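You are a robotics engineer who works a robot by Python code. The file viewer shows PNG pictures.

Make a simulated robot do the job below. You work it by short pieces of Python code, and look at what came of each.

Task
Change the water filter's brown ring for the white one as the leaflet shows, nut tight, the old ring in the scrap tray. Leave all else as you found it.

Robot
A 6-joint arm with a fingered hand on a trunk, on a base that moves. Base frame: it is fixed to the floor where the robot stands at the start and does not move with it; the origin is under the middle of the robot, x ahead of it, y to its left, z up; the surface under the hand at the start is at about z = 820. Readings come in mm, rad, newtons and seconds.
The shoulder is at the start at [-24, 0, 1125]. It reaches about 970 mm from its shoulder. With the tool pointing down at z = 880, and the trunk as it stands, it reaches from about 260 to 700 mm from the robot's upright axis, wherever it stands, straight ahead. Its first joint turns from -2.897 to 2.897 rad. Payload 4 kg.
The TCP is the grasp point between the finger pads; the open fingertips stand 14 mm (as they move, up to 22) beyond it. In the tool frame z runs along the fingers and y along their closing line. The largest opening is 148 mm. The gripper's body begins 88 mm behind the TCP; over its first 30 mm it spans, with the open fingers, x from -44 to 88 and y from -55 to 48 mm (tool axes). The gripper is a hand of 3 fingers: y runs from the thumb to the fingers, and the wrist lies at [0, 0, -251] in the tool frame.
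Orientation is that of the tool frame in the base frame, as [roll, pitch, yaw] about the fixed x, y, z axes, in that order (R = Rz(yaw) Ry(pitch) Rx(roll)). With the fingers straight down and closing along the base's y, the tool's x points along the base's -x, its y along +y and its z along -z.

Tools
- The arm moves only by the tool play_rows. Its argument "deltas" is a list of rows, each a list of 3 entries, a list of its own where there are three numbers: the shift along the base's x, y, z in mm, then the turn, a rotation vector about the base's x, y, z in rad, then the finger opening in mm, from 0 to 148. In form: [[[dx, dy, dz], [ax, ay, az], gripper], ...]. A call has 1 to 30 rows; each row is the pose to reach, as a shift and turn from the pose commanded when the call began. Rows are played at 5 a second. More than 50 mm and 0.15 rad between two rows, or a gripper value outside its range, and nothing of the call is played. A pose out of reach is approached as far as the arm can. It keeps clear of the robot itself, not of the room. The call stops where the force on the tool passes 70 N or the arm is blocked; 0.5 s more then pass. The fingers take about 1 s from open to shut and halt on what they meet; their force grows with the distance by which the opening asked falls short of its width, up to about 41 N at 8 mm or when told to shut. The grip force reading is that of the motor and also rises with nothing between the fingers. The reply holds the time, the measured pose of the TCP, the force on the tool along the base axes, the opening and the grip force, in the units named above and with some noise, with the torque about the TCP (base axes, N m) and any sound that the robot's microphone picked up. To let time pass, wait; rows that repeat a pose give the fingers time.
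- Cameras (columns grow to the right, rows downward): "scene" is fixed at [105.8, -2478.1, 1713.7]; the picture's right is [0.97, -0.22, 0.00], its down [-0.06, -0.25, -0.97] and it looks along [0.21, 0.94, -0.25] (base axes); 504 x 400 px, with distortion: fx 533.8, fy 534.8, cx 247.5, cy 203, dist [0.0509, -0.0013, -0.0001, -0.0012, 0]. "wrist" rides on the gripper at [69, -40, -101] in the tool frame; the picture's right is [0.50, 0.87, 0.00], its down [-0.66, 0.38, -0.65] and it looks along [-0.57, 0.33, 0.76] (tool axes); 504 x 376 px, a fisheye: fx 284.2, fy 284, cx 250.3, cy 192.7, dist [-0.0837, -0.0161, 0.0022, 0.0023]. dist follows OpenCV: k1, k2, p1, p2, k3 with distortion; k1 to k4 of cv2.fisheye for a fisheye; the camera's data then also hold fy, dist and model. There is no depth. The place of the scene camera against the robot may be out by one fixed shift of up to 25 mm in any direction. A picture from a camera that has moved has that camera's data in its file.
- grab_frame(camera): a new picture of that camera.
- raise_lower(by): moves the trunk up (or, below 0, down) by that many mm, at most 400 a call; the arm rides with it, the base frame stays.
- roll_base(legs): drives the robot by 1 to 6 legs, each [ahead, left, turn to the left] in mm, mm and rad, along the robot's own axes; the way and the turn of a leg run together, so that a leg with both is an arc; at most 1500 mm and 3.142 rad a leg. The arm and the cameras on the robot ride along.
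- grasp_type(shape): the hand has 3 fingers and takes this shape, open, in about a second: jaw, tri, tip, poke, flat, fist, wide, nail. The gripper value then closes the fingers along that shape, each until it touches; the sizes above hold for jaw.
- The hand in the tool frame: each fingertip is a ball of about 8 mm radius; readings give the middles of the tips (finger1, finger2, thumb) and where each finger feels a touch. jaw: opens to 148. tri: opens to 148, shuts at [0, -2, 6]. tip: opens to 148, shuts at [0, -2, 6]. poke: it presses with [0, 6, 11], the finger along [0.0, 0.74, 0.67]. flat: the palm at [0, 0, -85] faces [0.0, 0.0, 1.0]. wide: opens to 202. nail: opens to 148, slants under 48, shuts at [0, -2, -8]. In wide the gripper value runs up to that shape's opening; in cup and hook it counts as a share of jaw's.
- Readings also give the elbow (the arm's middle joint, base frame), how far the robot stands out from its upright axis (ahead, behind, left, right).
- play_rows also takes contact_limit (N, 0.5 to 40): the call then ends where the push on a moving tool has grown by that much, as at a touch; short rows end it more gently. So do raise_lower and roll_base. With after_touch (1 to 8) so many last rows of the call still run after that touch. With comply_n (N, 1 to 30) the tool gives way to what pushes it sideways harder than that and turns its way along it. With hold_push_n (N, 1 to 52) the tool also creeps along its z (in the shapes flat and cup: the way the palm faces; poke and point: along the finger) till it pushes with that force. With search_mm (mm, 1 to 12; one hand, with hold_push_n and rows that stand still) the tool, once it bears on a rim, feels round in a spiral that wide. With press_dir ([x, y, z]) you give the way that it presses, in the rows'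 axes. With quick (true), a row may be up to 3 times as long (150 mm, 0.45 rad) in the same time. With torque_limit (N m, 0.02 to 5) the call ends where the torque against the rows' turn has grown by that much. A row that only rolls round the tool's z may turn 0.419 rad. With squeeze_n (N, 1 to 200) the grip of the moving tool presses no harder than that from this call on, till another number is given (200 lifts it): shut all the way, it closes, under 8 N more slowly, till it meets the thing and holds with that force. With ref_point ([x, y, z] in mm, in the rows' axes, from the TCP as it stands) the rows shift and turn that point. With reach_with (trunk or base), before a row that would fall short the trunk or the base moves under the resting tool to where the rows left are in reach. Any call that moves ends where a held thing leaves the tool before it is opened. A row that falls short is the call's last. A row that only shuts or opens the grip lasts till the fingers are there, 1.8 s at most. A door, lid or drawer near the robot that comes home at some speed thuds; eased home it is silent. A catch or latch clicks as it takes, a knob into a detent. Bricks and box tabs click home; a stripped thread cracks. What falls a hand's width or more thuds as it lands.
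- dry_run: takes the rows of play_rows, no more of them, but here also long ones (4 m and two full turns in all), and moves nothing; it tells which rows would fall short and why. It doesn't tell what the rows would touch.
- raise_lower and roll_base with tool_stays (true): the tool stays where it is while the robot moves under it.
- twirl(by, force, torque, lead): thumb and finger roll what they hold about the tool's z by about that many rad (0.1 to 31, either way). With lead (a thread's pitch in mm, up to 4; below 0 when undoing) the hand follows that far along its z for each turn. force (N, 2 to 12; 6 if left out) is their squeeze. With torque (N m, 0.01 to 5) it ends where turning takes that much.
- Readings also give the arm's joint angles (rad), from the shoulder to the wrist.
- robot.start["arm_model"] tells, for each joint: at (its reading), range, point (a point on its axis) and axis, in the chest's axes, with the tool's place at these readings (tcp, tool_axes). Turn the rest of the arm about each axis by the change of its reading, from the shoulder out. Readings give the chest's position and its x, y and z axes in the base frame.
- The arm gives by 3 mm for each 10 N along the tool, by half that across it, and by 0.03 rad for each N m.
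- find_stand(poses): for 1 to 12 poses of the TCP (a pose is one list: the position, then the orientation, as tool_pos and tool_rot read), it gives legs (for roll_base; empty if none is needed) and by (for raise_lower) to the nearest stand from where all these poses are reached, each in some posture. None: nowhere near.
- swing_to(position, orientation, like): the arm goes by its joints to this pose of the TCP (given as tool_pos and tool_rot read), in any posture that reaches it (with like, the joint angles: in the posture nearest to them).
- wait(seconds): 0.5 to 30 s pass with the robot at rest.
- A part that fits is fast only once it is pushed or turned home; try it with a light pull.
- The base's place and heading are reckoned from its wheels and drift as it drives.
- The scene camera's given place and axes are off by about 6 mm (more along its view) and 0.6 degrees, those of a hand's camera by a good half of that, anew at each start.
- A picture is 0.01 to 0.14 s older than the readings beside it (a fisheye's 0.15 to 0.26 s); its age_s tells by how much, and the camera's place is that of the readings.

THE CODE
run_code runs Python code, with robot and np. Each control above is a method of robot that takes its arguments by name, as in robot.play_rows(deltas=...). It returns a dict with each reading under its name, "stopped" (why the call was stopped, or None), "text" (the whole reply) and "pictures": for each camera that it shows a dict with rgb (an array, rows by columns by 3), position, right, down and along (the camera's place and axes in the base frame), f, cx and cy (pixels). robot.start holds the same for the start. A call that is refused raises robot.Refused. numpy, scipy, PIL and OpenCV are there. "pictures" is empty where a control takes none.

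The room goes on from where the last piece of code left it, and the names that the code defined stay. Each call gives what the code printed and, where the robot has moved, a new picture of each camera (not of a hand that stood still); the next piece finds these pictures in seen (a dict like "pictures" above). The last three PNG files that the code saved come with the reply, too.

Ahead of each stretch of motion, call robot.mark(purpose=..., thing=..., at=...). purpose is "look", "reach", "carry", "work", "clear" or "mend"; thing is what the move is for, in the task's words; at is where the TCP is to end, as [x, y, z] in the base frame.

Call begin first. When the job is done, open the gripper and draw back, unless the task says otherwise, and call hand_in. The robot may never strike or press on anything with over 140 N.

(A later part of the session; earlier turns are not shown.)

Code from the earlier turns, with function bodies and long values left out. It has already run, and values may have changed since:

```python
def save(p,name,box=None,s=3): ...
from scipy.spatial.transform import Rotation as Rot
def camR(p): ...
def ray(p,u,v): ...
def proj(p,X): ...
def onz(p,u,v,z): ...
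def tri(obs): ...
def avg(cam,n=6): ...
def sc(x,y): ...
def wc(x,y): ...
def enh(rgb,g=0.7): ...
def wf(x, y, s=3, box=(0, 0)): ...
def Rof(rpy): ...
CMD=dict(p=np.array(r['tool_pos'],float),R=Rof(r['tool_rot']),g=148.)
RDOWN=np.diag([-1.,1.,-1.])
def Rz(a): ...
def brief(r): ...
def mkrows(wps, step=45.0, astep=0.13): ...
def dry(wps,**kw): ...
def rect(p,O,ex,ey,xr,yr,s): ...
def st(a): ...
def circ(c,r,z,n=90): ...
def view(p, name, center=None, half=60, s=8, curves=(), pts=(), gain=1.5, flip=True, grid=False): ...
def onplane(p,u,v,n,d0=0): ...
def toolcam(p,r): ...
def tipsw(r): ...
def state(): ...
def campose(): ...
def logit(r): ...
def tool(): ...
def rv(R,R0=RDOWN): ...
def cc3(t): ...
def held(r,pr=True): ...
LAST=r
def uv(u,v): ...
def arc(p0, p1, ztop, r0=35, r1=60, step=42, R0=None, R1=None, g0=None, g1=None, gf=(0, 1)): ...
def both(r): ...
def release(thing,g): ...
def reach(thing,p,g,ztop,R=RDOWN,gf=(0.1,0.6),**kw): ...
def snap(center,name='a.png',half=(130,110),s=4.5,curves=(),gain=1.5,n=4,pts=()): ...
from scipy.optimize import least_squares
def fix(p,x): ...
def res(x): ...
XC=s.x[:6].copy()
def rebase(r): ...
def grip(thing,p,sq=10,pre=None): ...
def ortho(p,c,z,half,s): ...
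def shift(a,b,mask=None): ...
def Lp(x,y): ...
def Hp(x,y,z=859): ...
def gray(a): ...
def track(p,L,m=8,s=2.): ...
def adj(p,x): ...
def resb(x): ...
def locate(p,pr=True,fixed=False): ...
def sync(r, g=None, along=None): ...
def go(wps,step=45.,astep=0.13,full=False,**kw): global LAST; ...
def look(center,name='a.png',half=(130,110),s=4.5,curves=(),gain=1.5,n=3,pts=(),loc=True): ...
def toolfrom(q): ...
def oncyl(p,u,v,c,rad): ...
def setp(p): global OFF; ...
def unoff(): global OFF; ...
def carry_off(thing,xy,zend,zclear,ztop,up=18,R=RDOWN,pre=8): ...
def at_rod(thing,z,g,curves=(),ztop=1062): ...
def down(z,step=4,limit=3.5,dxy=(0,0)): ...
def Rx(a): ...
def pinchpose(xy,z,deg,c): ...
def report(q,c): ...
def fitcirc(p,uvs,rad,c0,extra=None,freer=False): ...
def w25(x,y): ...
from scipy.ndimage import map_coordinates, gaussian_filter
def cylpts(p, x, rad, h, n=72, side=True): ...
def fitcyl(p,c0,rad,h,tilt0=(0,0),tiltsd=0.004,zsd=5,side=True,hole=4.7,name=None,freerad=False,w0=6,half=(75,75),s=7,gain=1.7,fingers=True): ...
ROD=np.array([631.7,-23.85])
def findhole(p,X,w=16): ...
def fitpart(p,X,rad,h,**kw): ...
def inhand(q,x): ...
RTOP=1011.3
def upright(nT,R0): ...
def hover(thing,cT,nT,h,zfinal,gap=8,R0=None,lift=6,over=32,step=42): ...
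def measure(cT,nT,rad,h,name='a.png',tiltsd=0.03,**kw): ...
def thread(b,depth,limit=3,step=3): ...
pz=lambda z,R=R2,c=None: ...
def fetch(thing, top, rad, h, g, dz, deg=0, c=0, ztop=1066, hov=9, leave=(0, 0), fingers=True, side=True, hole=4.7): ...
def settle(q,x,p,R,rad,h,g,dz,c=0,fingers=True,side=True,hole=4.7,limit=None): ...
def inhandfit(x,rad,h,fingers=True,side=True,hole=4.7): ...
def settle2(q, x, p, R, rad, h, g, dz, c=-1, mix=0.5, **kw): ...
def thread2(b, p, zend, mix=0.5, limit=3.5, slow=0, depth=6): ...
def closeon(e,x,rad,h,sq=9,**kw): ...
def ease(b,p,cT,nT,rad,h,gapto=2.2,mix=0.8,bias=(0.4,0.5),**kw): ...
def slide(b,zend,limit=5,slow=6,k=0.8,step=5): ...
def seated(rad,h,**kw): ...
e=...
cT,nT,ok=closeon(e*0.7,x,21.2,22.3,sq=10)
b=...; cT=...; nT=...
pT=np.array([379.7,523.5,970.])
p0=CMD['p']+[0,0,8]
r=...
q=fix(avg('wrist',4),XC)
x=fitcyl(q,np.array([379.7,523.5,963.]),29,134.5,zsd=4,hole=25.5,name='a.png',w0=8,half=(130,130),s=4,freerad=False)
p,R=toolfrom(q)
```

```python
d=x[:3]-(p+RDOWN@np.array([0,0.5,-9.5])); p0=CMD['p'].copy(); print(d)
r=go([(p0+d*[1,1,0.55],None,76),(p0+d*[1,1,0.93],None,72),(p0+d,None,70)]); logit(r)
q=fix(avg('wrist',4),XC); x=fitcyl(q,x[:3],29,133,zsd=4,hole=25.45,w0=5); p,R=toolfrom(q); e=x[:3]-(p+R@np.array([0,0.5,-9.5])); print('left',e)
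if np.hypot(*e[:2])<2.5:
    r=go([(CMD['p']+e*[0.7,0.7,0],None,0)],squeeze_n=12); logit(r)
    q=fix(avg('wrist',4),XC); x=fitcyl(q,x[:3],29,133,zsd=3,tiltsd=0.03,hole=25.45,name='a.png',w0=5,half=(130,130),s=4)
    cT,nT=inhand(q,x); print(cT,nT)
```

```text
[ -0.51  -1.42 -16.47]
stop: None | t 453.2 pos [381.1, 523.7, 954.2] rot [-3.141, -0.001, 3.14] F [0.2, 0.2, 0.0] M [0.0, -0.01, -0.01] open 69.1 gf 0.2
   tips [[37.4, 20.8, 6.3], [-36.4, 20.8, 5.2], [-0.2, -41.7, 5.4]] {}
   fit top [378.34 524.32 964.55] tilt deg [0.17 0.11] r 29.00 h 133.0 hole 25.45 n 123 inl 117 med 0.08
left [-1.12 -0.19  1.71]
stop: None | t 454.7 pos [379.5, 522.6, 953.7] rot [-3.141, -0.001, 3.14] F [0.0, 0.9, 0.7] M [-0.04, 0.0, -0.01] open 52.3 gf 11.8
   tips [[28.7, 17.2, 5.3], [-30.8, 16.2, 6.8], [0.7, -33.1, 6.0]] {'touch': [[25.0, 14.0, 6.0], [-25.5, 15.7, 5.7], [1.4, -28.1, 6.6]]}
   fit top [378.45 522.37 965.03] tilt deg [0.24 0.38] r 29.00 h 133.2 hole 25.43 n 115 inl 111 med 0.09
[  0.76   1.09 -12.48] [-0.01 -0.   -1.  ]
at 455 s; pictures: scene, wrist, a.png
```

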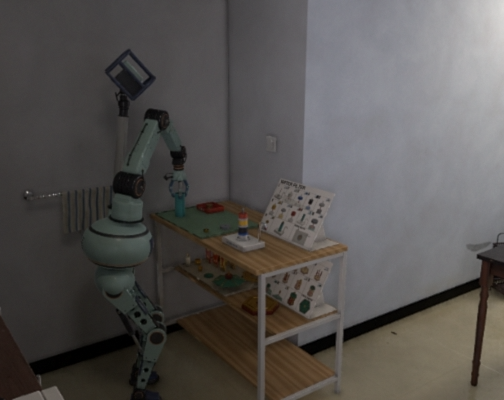

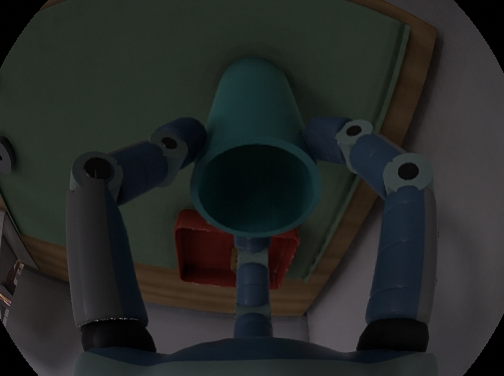

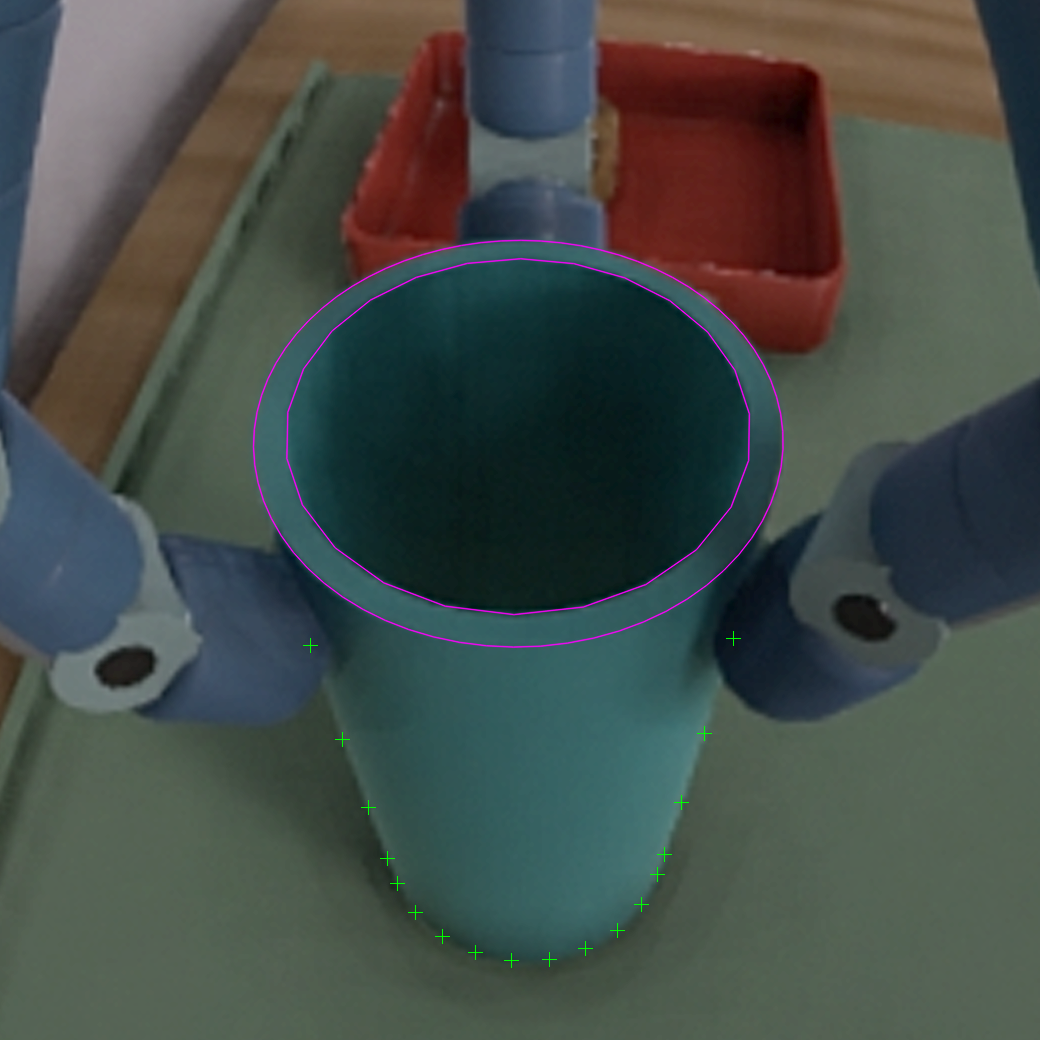

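```python
HT=133.3
unoff(); Rg=upright(nT,CMD['R']); print(np.degrees(Rot.from_matrix(Rg@RDOWN.T).as_rotvec()))
Rg=Rot.from_matrix([Rg,RDOWN]).mean().as_matrix()
pe=np.array([*ROD,990+HT])-Rg@cT; print(pe)
robot.mark(purpose="carry",thing="teal tube",at=[float(pe[0]),float(pe[1]),float(849.5+HT+cT[2])])
p0=CMD['p']+[0,0,6]
w=[(p0,None,None)]+arc(p0,pe+[0,0,3],1162,r0=90,r1=26,R1=Rg,step=38)+[(pe+[0,0,0.7],None,None),(pe,None,None)]
print(len(w)); print(np.array([a[0] for a in w[-9:]]).round(0).tolist())
r=go(w); logit(r)
def mtube(name='b.png'):
    q=locate(avg('wrist',4)); p,R=toolfrom(q); n=R@nT
    x=fitcyl(q,p+R@cT,29,HT,tilt0=(-n[1],n[0]),tiltsd=0.03,zsd=2,w0=4,hole=25.45)
    n=Rot.from_rotvec([x[3],x[4],0]).as_matrix()[:,2]; b=x[:3]-x[6]*n
    P,T,K,vis=cylpts(q,x,29,x[6])
    view(q,name,x[:3]-[0,0,70],(110,135),4.2,curves=[np.vstack([P[:72],P[:1]])],gain=1.6,pts=list(P[(K>0)&vis][::3]))
    print('   tool',p,'reading',LAST['tool_pos'],'cmd',CMD['p'],'\n   bottom',b,'off rod',b[:2]-ROD,'top off',x[:2]-ROD,'in hand',*inhand(q,x))
    return q,x,b,p,R
q,x,b,p,R=mtube()
```

```text
[-0.23 -0.33 -0.  ]
[ 632.5   -24.96 1110.82]
26
[[566.0, 119.0, 1162.0], [582.0, 85.0, 1162.0], [597.0, 51.0, 1162.0], [613.0, 17.0, 1162.0], [628.0, -16.0, 1155.0], [632.0, -25.0, 1129.0], [632.0, -25.0, 1114.0], [632.0, -25.0, 1112.0], [632.0, -25.0, 1111.0]]
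stop: None | t 460.3 pos [633.6, -23.3, 1111.3] rot [-3.141, -0.001, 3.14] F [-0.4, -0.6, -0.7] M [0.01, 0.0, 0.0] open 52.3 gf 11.5
   tips [[28.7, 17.2, 5.3], [-29.2, 18.1, 6.5], [-0.2, -32.0, 5.3]] {'touch': [[25.5, 14.6, 6.9], [-24.4, 15.5, 5.5], [0.7, -27.1, 5.2]]}
   locate: n 9 corr [ 0.42 -0.55  0.79 -0.54 -1.19 -1.1 ] rms 0.05 age 0.174
   fit top [ 633.01  -22.75 1123.17] tilt deg [-0.1   0.29] r 29.00 h 147.5 hole 25.43 n 109 inl 91 med 0.13
   tool [ 633.82  -24.59 1110.73] reading [633.6, -23.3, 1111.3] cmd [ 632.5   -24.96 1110.82] 
   bottom [632.28 -23.01 975.71] off rod [0.58 0.84] top off [1.31 1.1 ] in hand [  0.79   1.83 -12.44] [-0.01  0.   -1.  ]
at 460 s; pictures: scene, wrist, b.png
```

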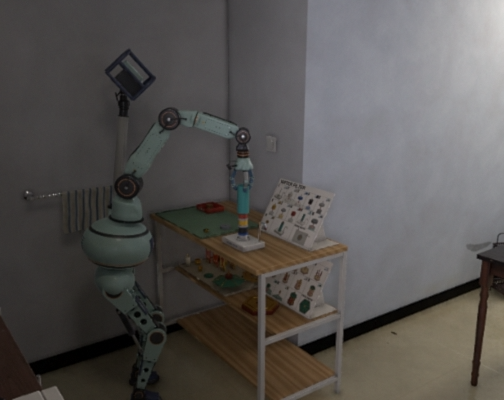

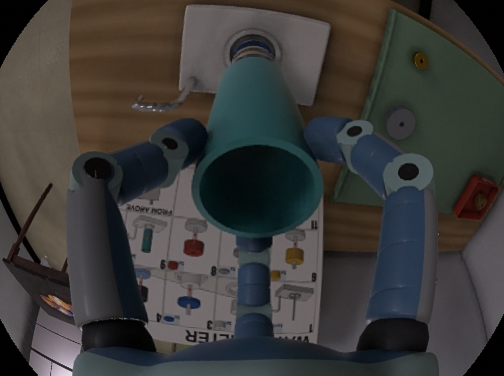

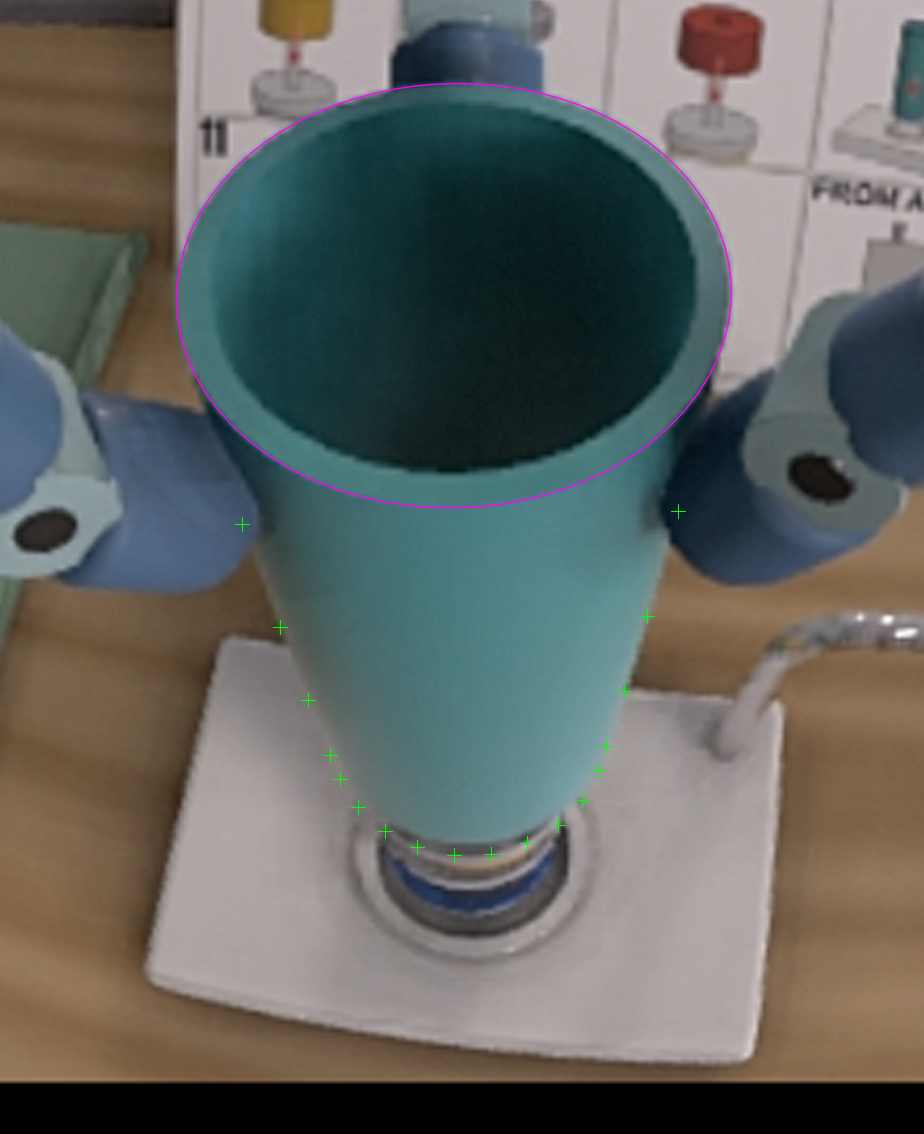

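```python
def fittube(q,x0,H=134.0,name='b.png'):
    rgb=q['rgb'].astype(float); teal=gaussian_filter((rgb[...,1]+rgb[...,2])/2-rgb[...,0],0.5); lum=gaussian_filter(rgb.mean(2),0.5)
    x=np.array(x0[:5],float)
    def model(x):
        P,T,K,vis=cylpts(q,x,29,H); P2,T2,K2,v2=cylpts(q,x,25.45,0,n=36,side=False)
        return np.vstack([P,P2]),np.vstack([T,T2]),np.r_[K,K2+3],np.r_[vis,v2]
    for w in (4,3,2):
        P,T,K,vis=model(x); u=proj(q,P); t=proj(q,P+T*0.1)-u; t/=np.linalg.norm(t,axis=1)[:,None]; nrm=np.stack([t[:,1],-t[:,0]],1)
        ss=np.arange(-w-1,w+1.01,0.125); S=u[:,None,:]+ss[None,:,None]*nrm[:,None,:]
        sam=lambda im:np.mean([map_coordinates(im,[(S[...,1]+k*t[:,None,1]),(S[...,0]+k*t[:,None,0])],order=1,mode='nearest') for k in(-1,0,1)],0)
        prof=np.where(((K==1)|(K==2))[:,None],sam(teal),sam(lum))
        g=np.abs(prof[:,8:]-prof[:,:-8]); sm=ss[4:-4]; j=g.argmax(1); gm=g.max(1); ok=vis&(gm>3)&(j>0)&(j<len(sm)-1)
        d=np.array([(lambda ww:(ww*sm).sum()/ww.sum())(np.maximum(gi-0.6*gi.max(),0)*(np.abs(sm-sm[ji])<1.5)+1e-12) for gi,ji in zip(g,j)])
        ok&=~((K>0)&(K<3)&(P[:,2]>x[2]-35))
        E=u+d[:,None]*nrm
        res=lambda x:((((proj(q,model(x)[0])-E)*nrm).sum(1))*np.minimum(1,gm/8)/0.3)[ok]
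        sol=least_squares(res,x,loss='cauchy',f_scale=1.0 if w<3 else 3.0,x_scale=[1,1,1,.01,.01]); x=sol.x
    e=np.zeros(len(K)); e[ok]=sol.fun*0.3
    n=Rot.from_rotvec([x[3],x[4],0]).as_matrix()[:,2]; b=x[:3]-H*n
    print('   top',x[:3],'tilt',np.degrees(x[3:5]),'bottom',b,'off',b[:2]-ROD,'top off',x[:2]-ROD,[(k,int((ok&(K==k)).sum()),round(float(np.median(np.abs(e[ok&(K==k)]))),2)) for k in range(4) if (ok&(K==k)).any()])
    if name:
        P,T,K,vis=model(x); view(q,name,b+[0,0,10],(60,60),9,gain=1.6,pts=list(P[(K>0)&(K<3)&vis][::2]))
    return x,b
q=locate(avg('wrist',8))
for H in (133.3,134.5): xx,b=fittube(q,x,H)
s=avg('scene',16); view(s,'a.png',np.array([*ROD,985.]),(30,42),12,gain=1.8)
```

```text
   locate: n 9 corr [ 0.42 -0.54  0.79 -0.55 -1.18 -1.08] rms 0.05 age 0.174
   top [ 633.04  -22.7  1123.14] tilt [-0.23  0.42] bottom [632.07 -23.23 989.85] off [0.37 0.62] top off [1.34 1.15] [(0, 63, 0.1), (1, 23, 0.1), (2, 11, 0.09), (3, 33, 0.09)]
   top [ 633.07  -22.68 1123.08] tilt [-0.2   0.31] bottom [632.34 -23.15 988.59] off [0.64 0.7 ] top off [1.37 1.17] [(0, 63, 0.09), (1, 23, 0.08), (2, 10, 0.08), (3, 33, 0.09)]
at 460 s; pictures: b.png, a.png
```

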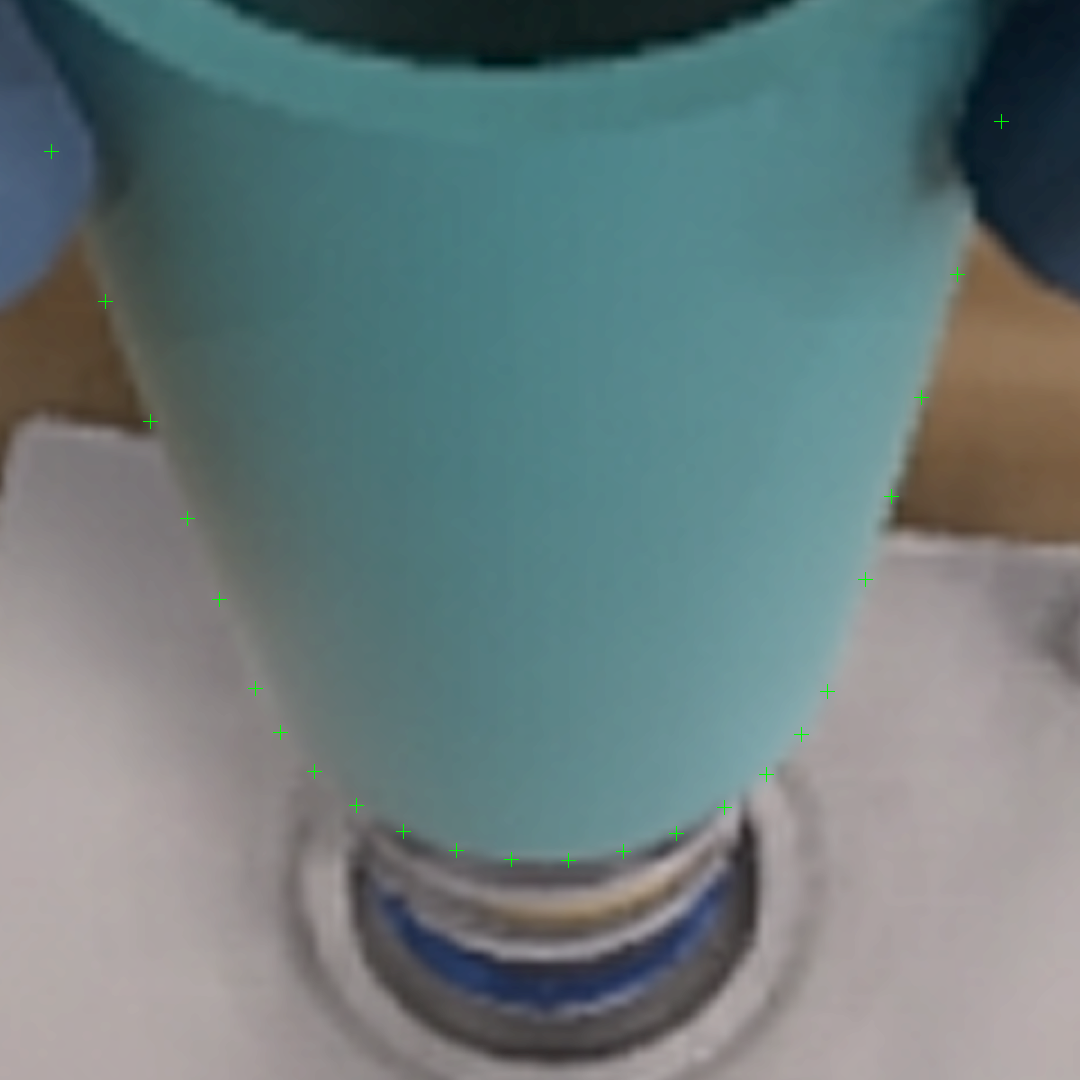

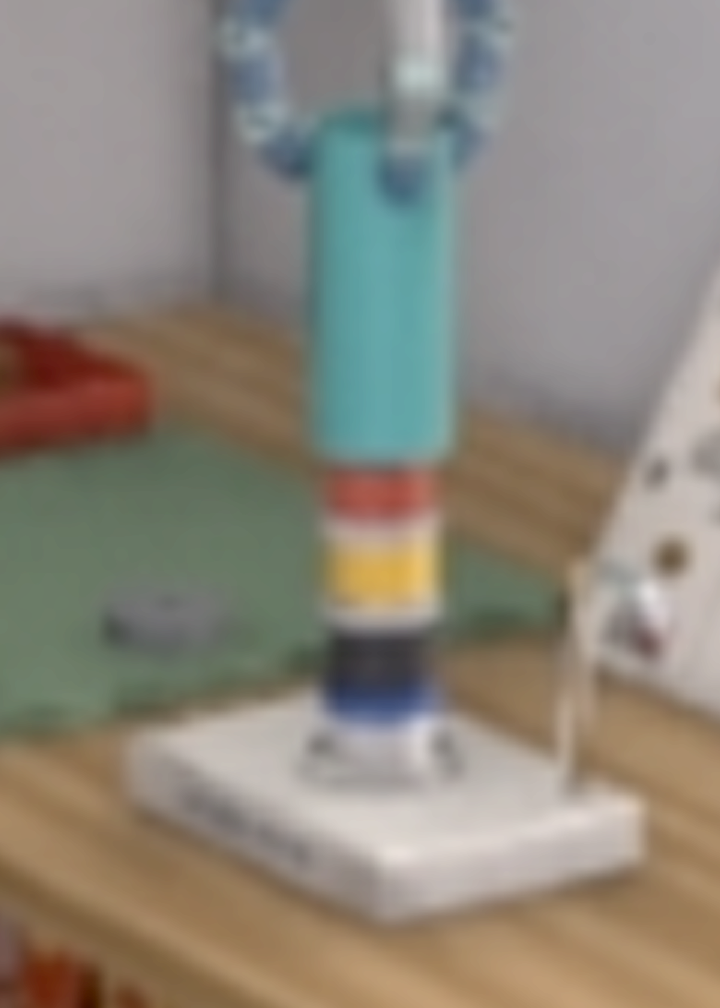

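```python
x=np.r_[xx]; HT=134.0
xx,b=fittube(q,x,HT,None); cT,nT=inhand(q,xx)
p0=CMD['p'].copy(); d=np.array([-1.3,-0.1]); xy=p0[:2]+d; dz=963.5-b[2]
r=go([([*xy,p0[2]-4],None,None,5),([*xy,p0[2]+dz+1.5],None,None,5),([*xy,p0[2]+dz],None,None,5)],contact_limit=4); logit(r)
def mtube():
    q=locate(avg('wrist',6)); p,R=toolfrom(q); n=R@nT
    x,b=fittube(q,np.r_[p+R@cT,-n[1],n[0]],HT); print('   tool',p,'cmd',CMD['p'],'in hand',*inhand(q,x)); return q,x,b,p,R
q,x,b,p,R=mtube()
```

```text
top [ 633.05  -22.68 1123.11] tilt [-0.21  0.35] bottom [632.23 -23.18 989.12] off [0.53 0.67] top off [1.35 1.17] [(0, 63, 0.1), (1, 23, 0.09), (2, 11, 0.1), (3, 33, 0.09)]
stop: None | t 462.0 pos [631.7, -23.1, 1083.2] rot [-3.141, -0.001, 3.14] F [0.3, 0.4, 0.0] M [0.03, 0.0, 0.01] open 52.3 gf 11.9
   tips [[28.7, 17.2, 5.3], [-29.2, 18.1, 6.5], [-0.2, -32.0, 5.3]] {'touch': [[24.7, 15.0, 6.3], [-25.5, 15.9, 5.9], [1.3, -26.4, 5.3]]}
   locate: n 11 corr [-0.95 -0.31  1.12 -0.24 -0.48 -0.01] rms 0.26 age 0.206
   top [ 630.25  -22.2  1097.6 ] tilt [-0.13  0.36] bottom [629.4  -22.51 963.61] off [-2.3   1.34] top off [-1.45  1.65] [(0, 55, 0.13), (1, 21, 0.12), (2, 10, 0.09), (3, 31, 0.09)]
   tool [ 631.02  -24.09 1085.2 ] cmd [ 631.2   -25.06 1085.2 ] in hand [  0.76   1.9  -12.41] [-0.01  0.   -1.  ]
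at 462 s; pictures: scene, wrist, b.png
```

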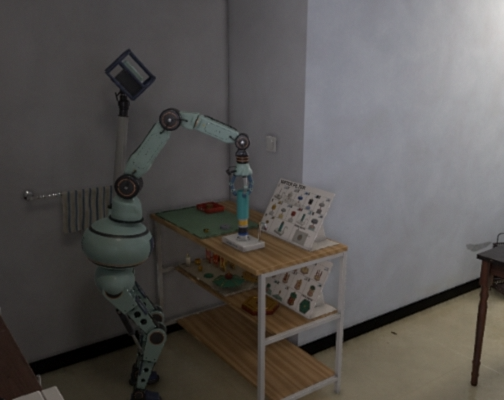

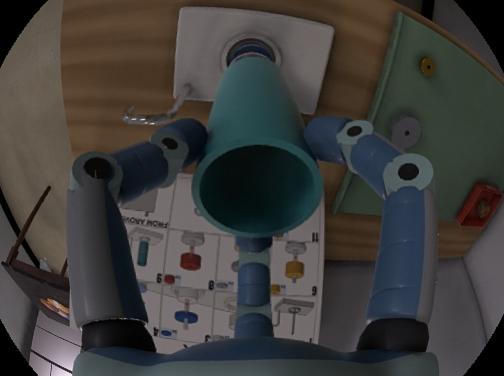

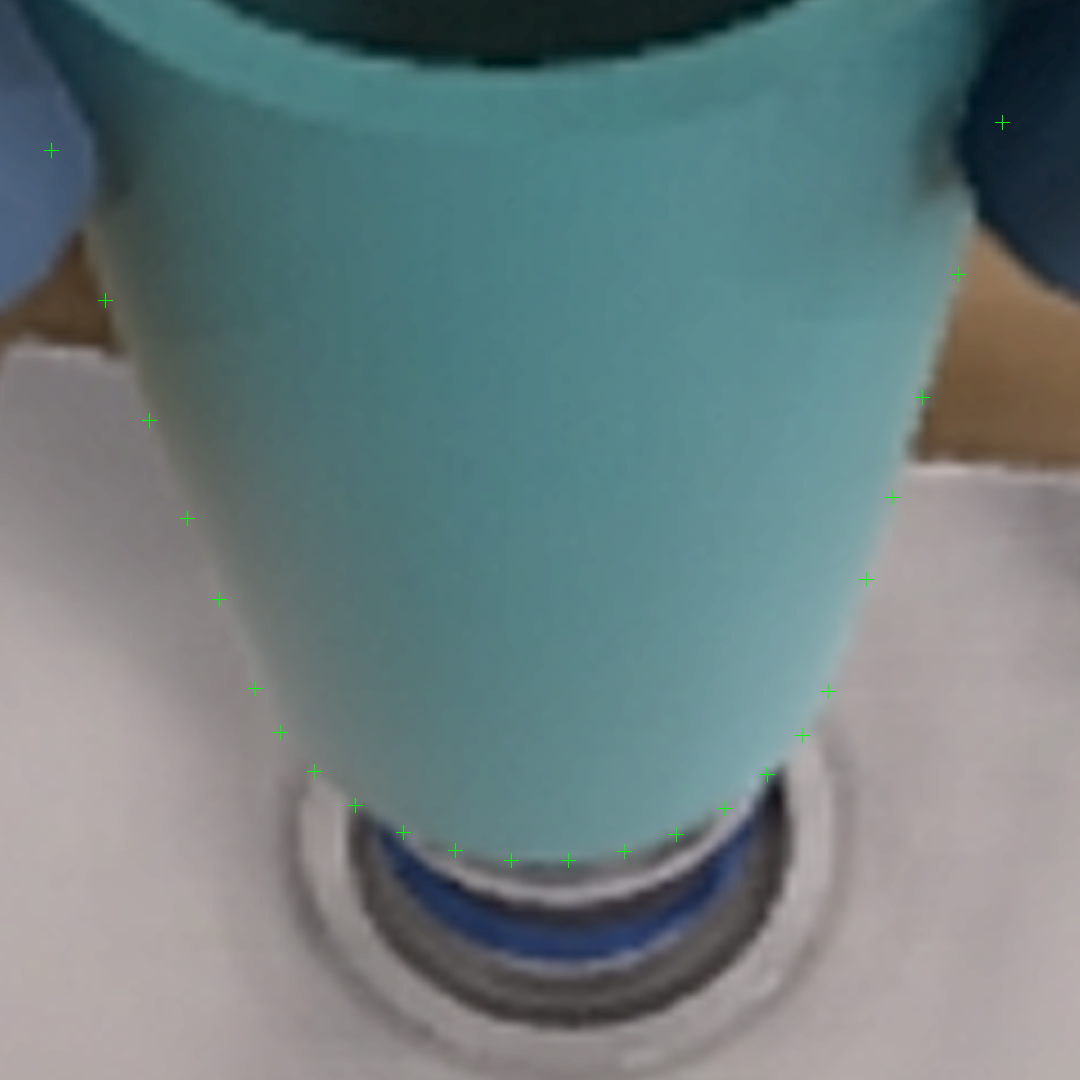

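```python
p0=CMD['p'].copy(); xy=p0[:2]+[1.35,-0.75]; zb=lambda z:p0[2]+z-b[2]
r=go([([*xy,p0[2]-1],None,None,5),([*xy,zb(956)],None,None,2.5),([*xy,zb(861.5)],None,None,5),([*xy,zb(860)],None,None,5)],contact_limit=4); logit(r)
q,x,b,p,R=mtube()
```

```text
stop: None | t 467.1 pos [633.2, -25.0, 982.8] rot [-3.141, -0.001, 3.14] F [-0.2, 0.4, -1.3] M [0.02, 0.05, 0.02] open 52.5 gf 12.0
   tips [[30.1, 17.6, 6.5], [-29.2, 18.1, 6.5], [-0.2, -32.0, 5.3]] {'touch': [[25.2, 15.5, 5.1], [-24.9, 15.7, 6.0], [1.2, -26.9, 4.7]]}
   locate: n 17 corr [-1.4  -0.71  0.03  0.61 -1.73 -0.21] rms 0.12 age 0.203
   top [632.34 -23.27 994.79] tilt [-0.35  0.32] bottom [631.6 -24.1 860.8] off [-0.1  -0.25] top off [0.64 0.58] [(0, 52, 0.14), (1, 22, 0.1), (2, 8, 0.21), (3, 36, 0.09)]
   tool [633.39 -25.37 982.36] cmd [632.55 -25.81 981.6 ] in hand [  1.04   2.08 -12.44] [-0.01  0.01 -1.  ]
at 467 s; pictures: scene, wrist, b.png
```

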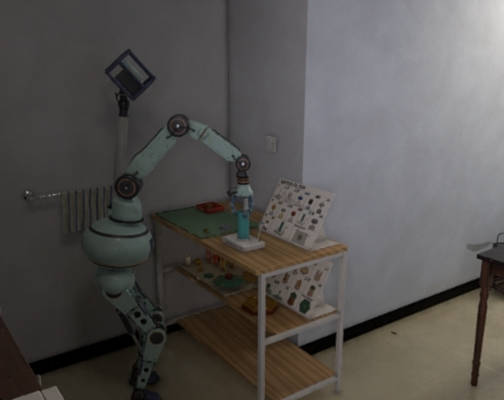

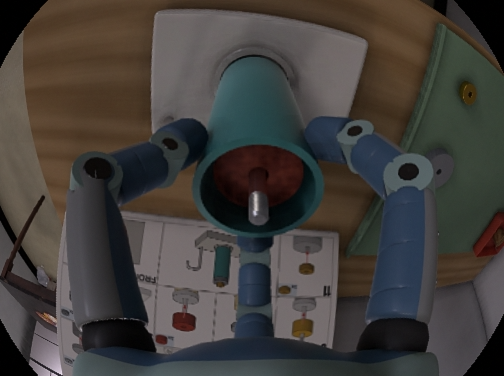

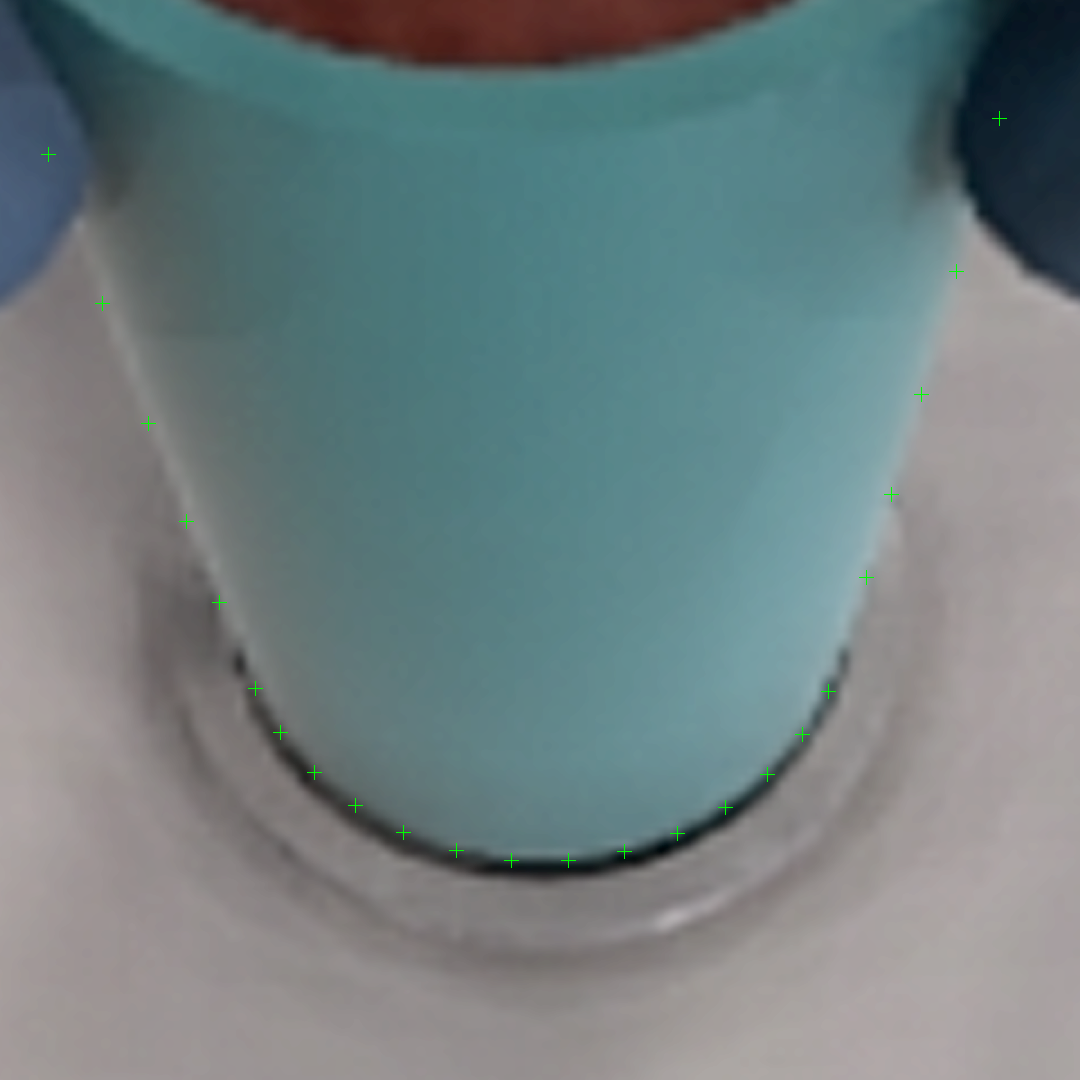

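```python
p0=CMD['p'].copy(); xy=p0[:2]+[-0.1,0.0]; zb=lambda z:p0[2]+z-b[2]
r=go([([*xy,zb(847.5)],None,None,2.3)],contact_limit=5); logit(r)
q,x,b,p,R=mtube()
```

```text
stop: stopped in row 6: the force on the tool changed by as much as was asked; the commanded pose now lies on the row's line, as far along as the tool got | t 468.9 pos [633.0, -24.9, 974.0] rot [-3.141, -0.001, 3.14] F [-0.2, -0.6, 0.4] M [0.01, -0.02, -0.01] open 52.5 gf 11.5
   tips [[30.1, 17.6, 6.5], [-29.2, 18.1, 6.5], [-0.2, -32.0, 5.3]] {'touch': [[24.1, 15.6, 5.5], [-24.6, 16.0, 6.0], [0.2, -27.1, 5.1]]}
   locate: n 16 corr [-1.39  0.71 -1.14 -1.36 -1.73 -0.21] rms 0.12 age 0.205
   top [632.43 -23.54 985.27] tilt [-0.09  0.03] bottom [632.36 -23.74 851.27] off [0.66 0.11] top off [0.73 0.31] [(0, 48, 0.12), (1, 18, 0.1), (2, 9, 0.16), (3, 36, 0.11)]
   tool [633.33 -25.54 972.82] cmd [632.49 -25.81 974.  ] in hand [  0.88   1.98 -12.45] [-0.  0. -1.]
at 469 s; pictures: scene, wrist, b.png
```

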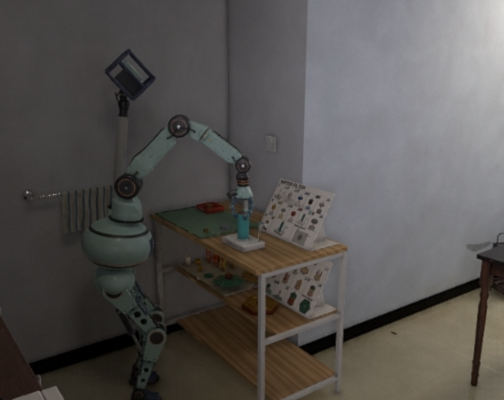

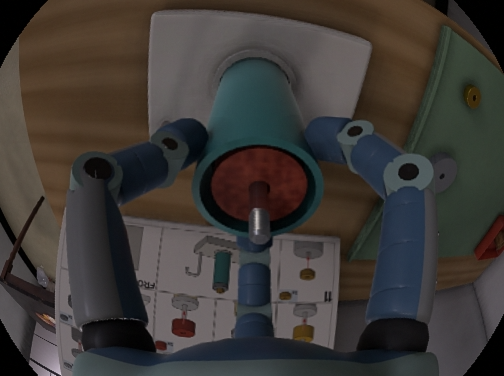

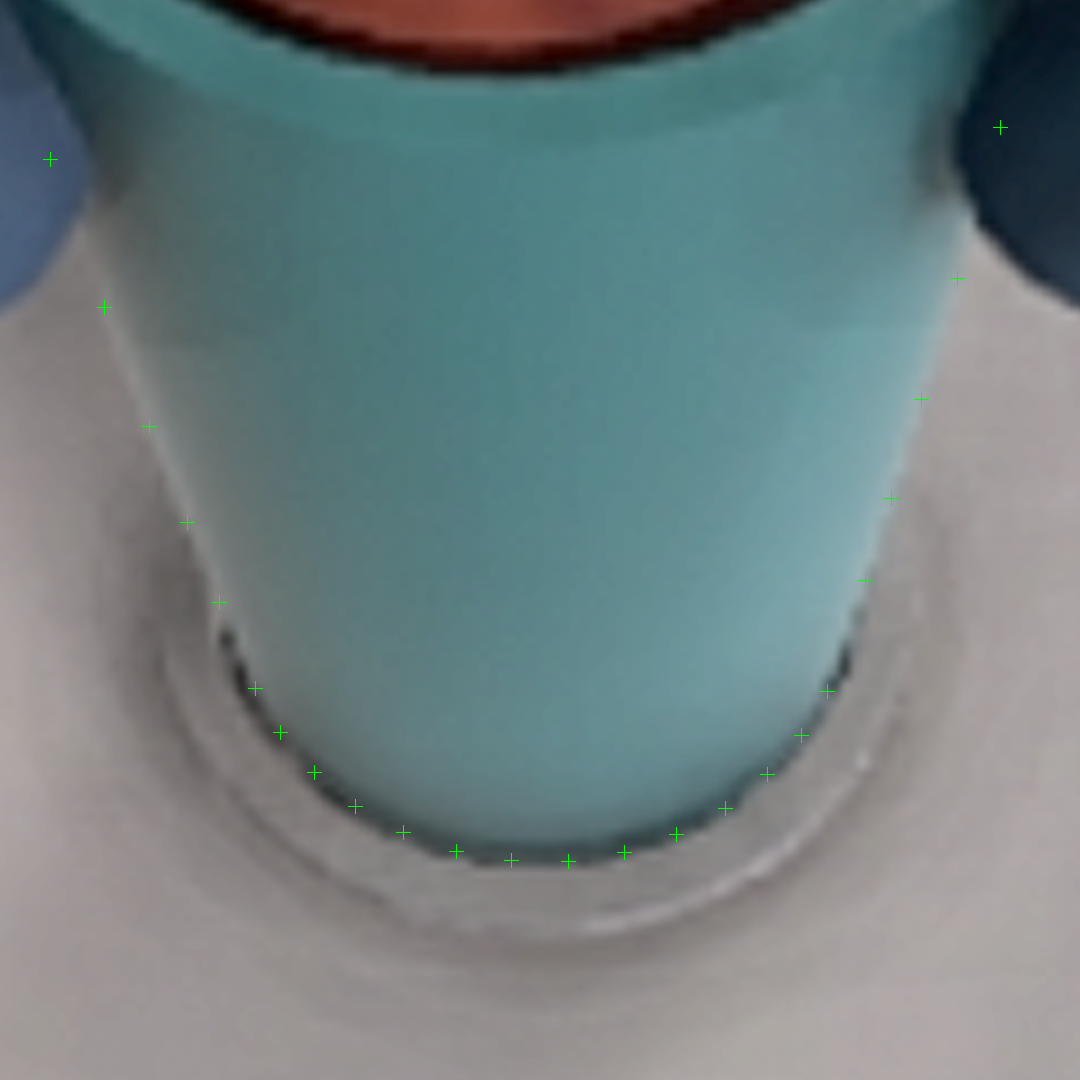

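```python
r=release("teal tube",76); logit(r)
q,x,b,p,R=mtube()
xr=fitcyl(q,np.array([631.2,-23.3,982.6]),21.2,22,side=False,hole=None,w0=3,zsd=3,name='a.png',half=(110,110),s=4.5)
```

```text
stop: None | t 470.0 pos [633.1, -24.8, 973.7] rot [-3.141, -0.001, 3.14] F [0.3, 0.4, 0.1] M [-0.03, -0.02, -0.02] open 76.2 gf 0.2
   tips [[40.8, 23.6, 5.9], [-38.8, 22.8, 5.2], [-0.1, -46.0, 6.1]] {'mean force': [-0.03, -0.06, 0.59]}
   locate: n 17 corr [-1.46  0.64 -1.21 -1.04 -1.64 -0.22] rms 0.13 age 0.188
   top [632.4  -23.75 985.14] tilt [-0.   -0.01] bottom [632.42 -23.75 851.14] off [0.72 0.1 ] top off [0.7 0.1] [(0, 45, 0.15), (1, 21, 0.13), (2, 9, 0.08), (3, 35, 0.08)]
   tool [633.34 -25.52 972.44] cmd [632.49 -25.81 974.  ] in hand [  0.94   1.76 -12.7 ] [-0. -0. -1.]
   fit top [631.49 -23.38 982.27] tilt deg [-0.06  0.08] r 21.20 h 22.0 hole 4.70 n 59 inl 59 med 0.06
at 470 s; pictures: scene, wrist, b.png, a.png
```

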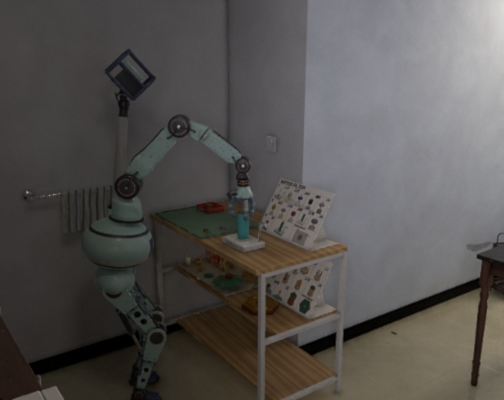

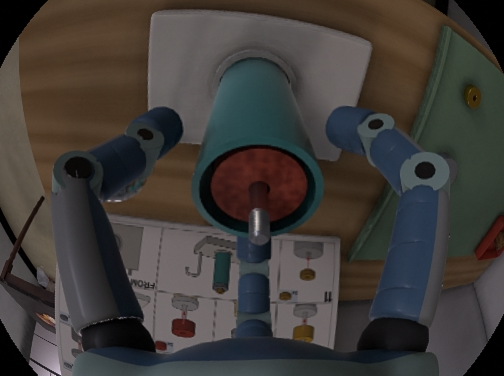

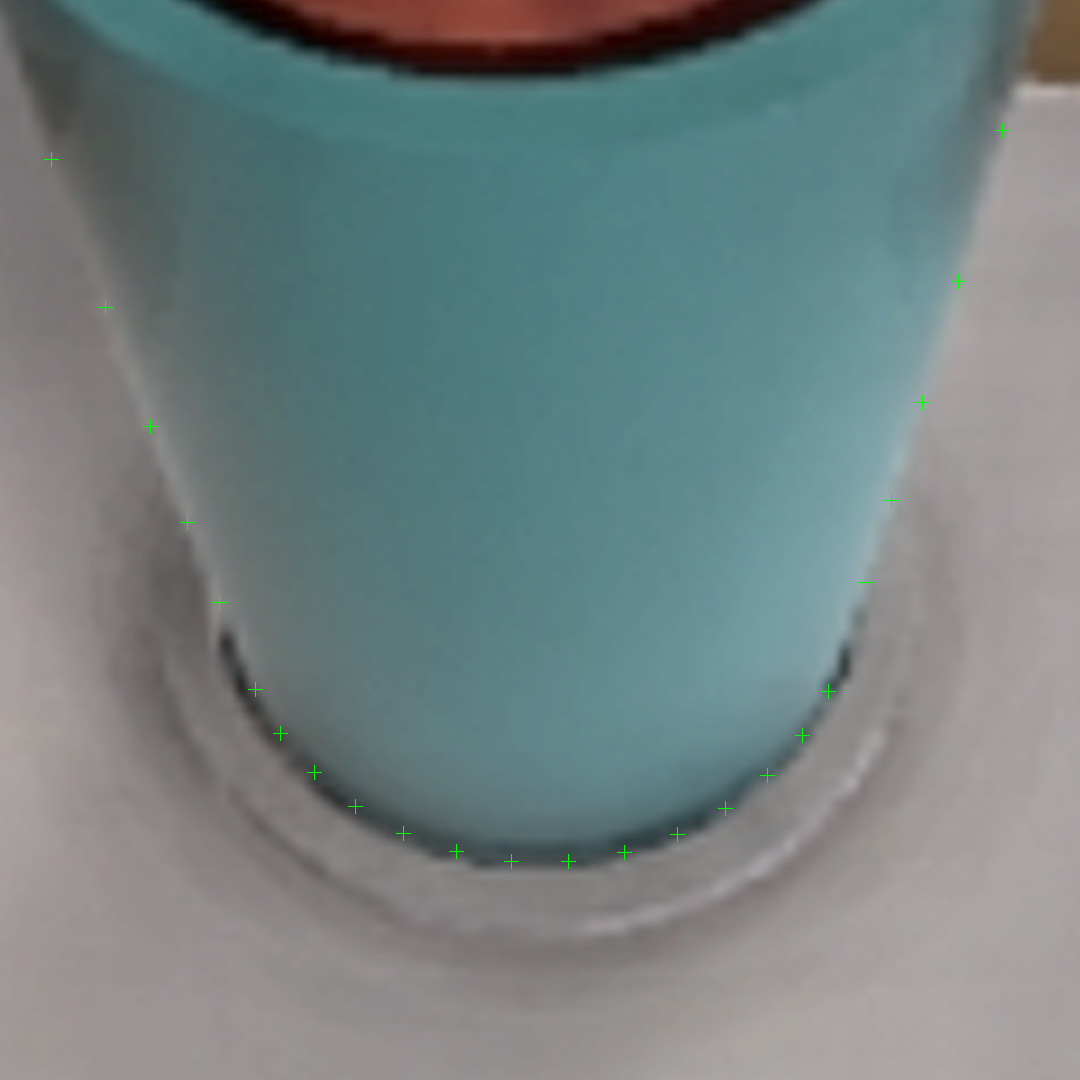

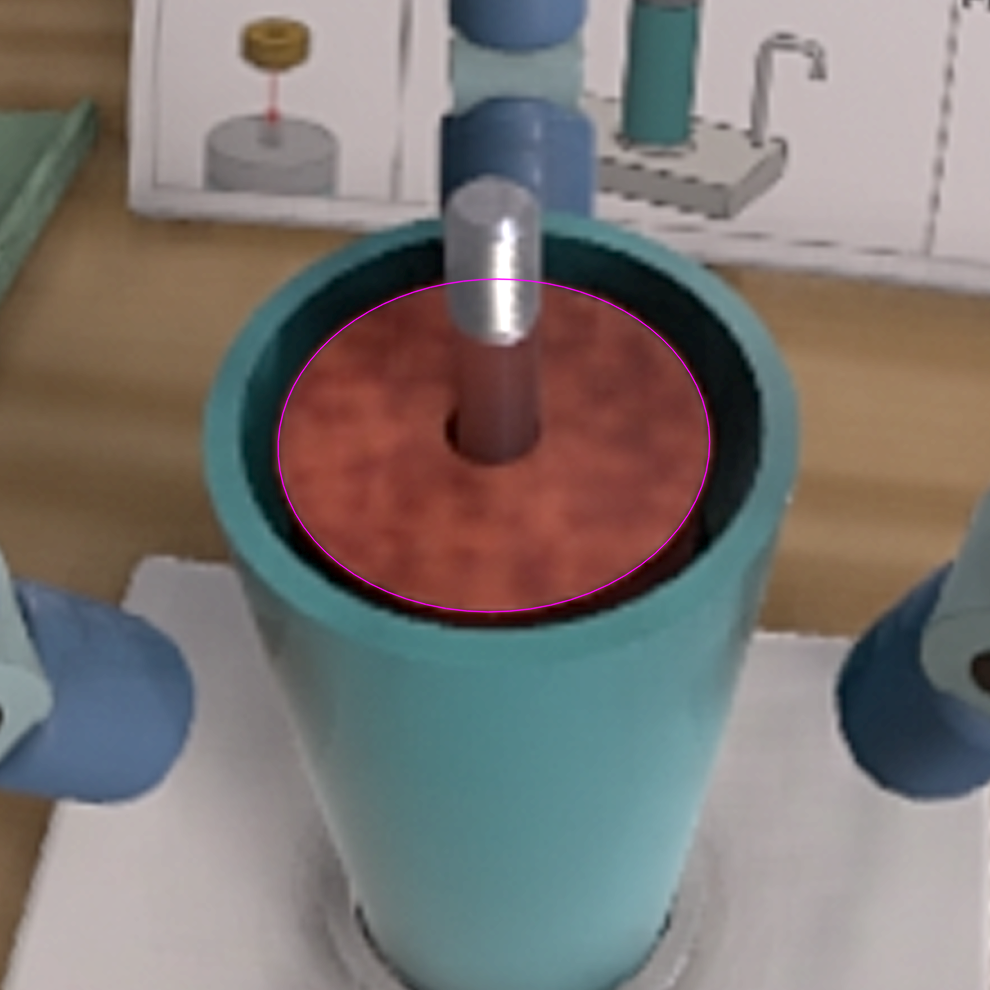

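```python
q,x,p,R=fetch("grey cap",np.array([590.7,235.3,844.0]),29.2,15,78,4.2,ztop=1062)
```

```text
stop: None | t 473.5 pos [591.7, 235.3, 852.9] rot [-3.141, -0.001, 3.14] F [0.4, 0.1, -0.1] M [-0.04, -0.01, 0.02] open 78.0 gf 0.1
   tips [[41.0, 24.0, 5.7], [-39.9, 23.6, 6.3], [-0.4, -46.5, 5.6]] {}
   fit top [590.92 236.55 843.11] tilt deg [0.09 0.2 ] r 29.20 h 14.3 hole 4.76 n 129 inl 123 med 0.10
   tool [591.24 237.01 852.22] cmd [590.7 235.3 854.3] top in tool [ 0.32 -0.47  9.11]
at 474 s; pictures: scene, wrist, a.png
```

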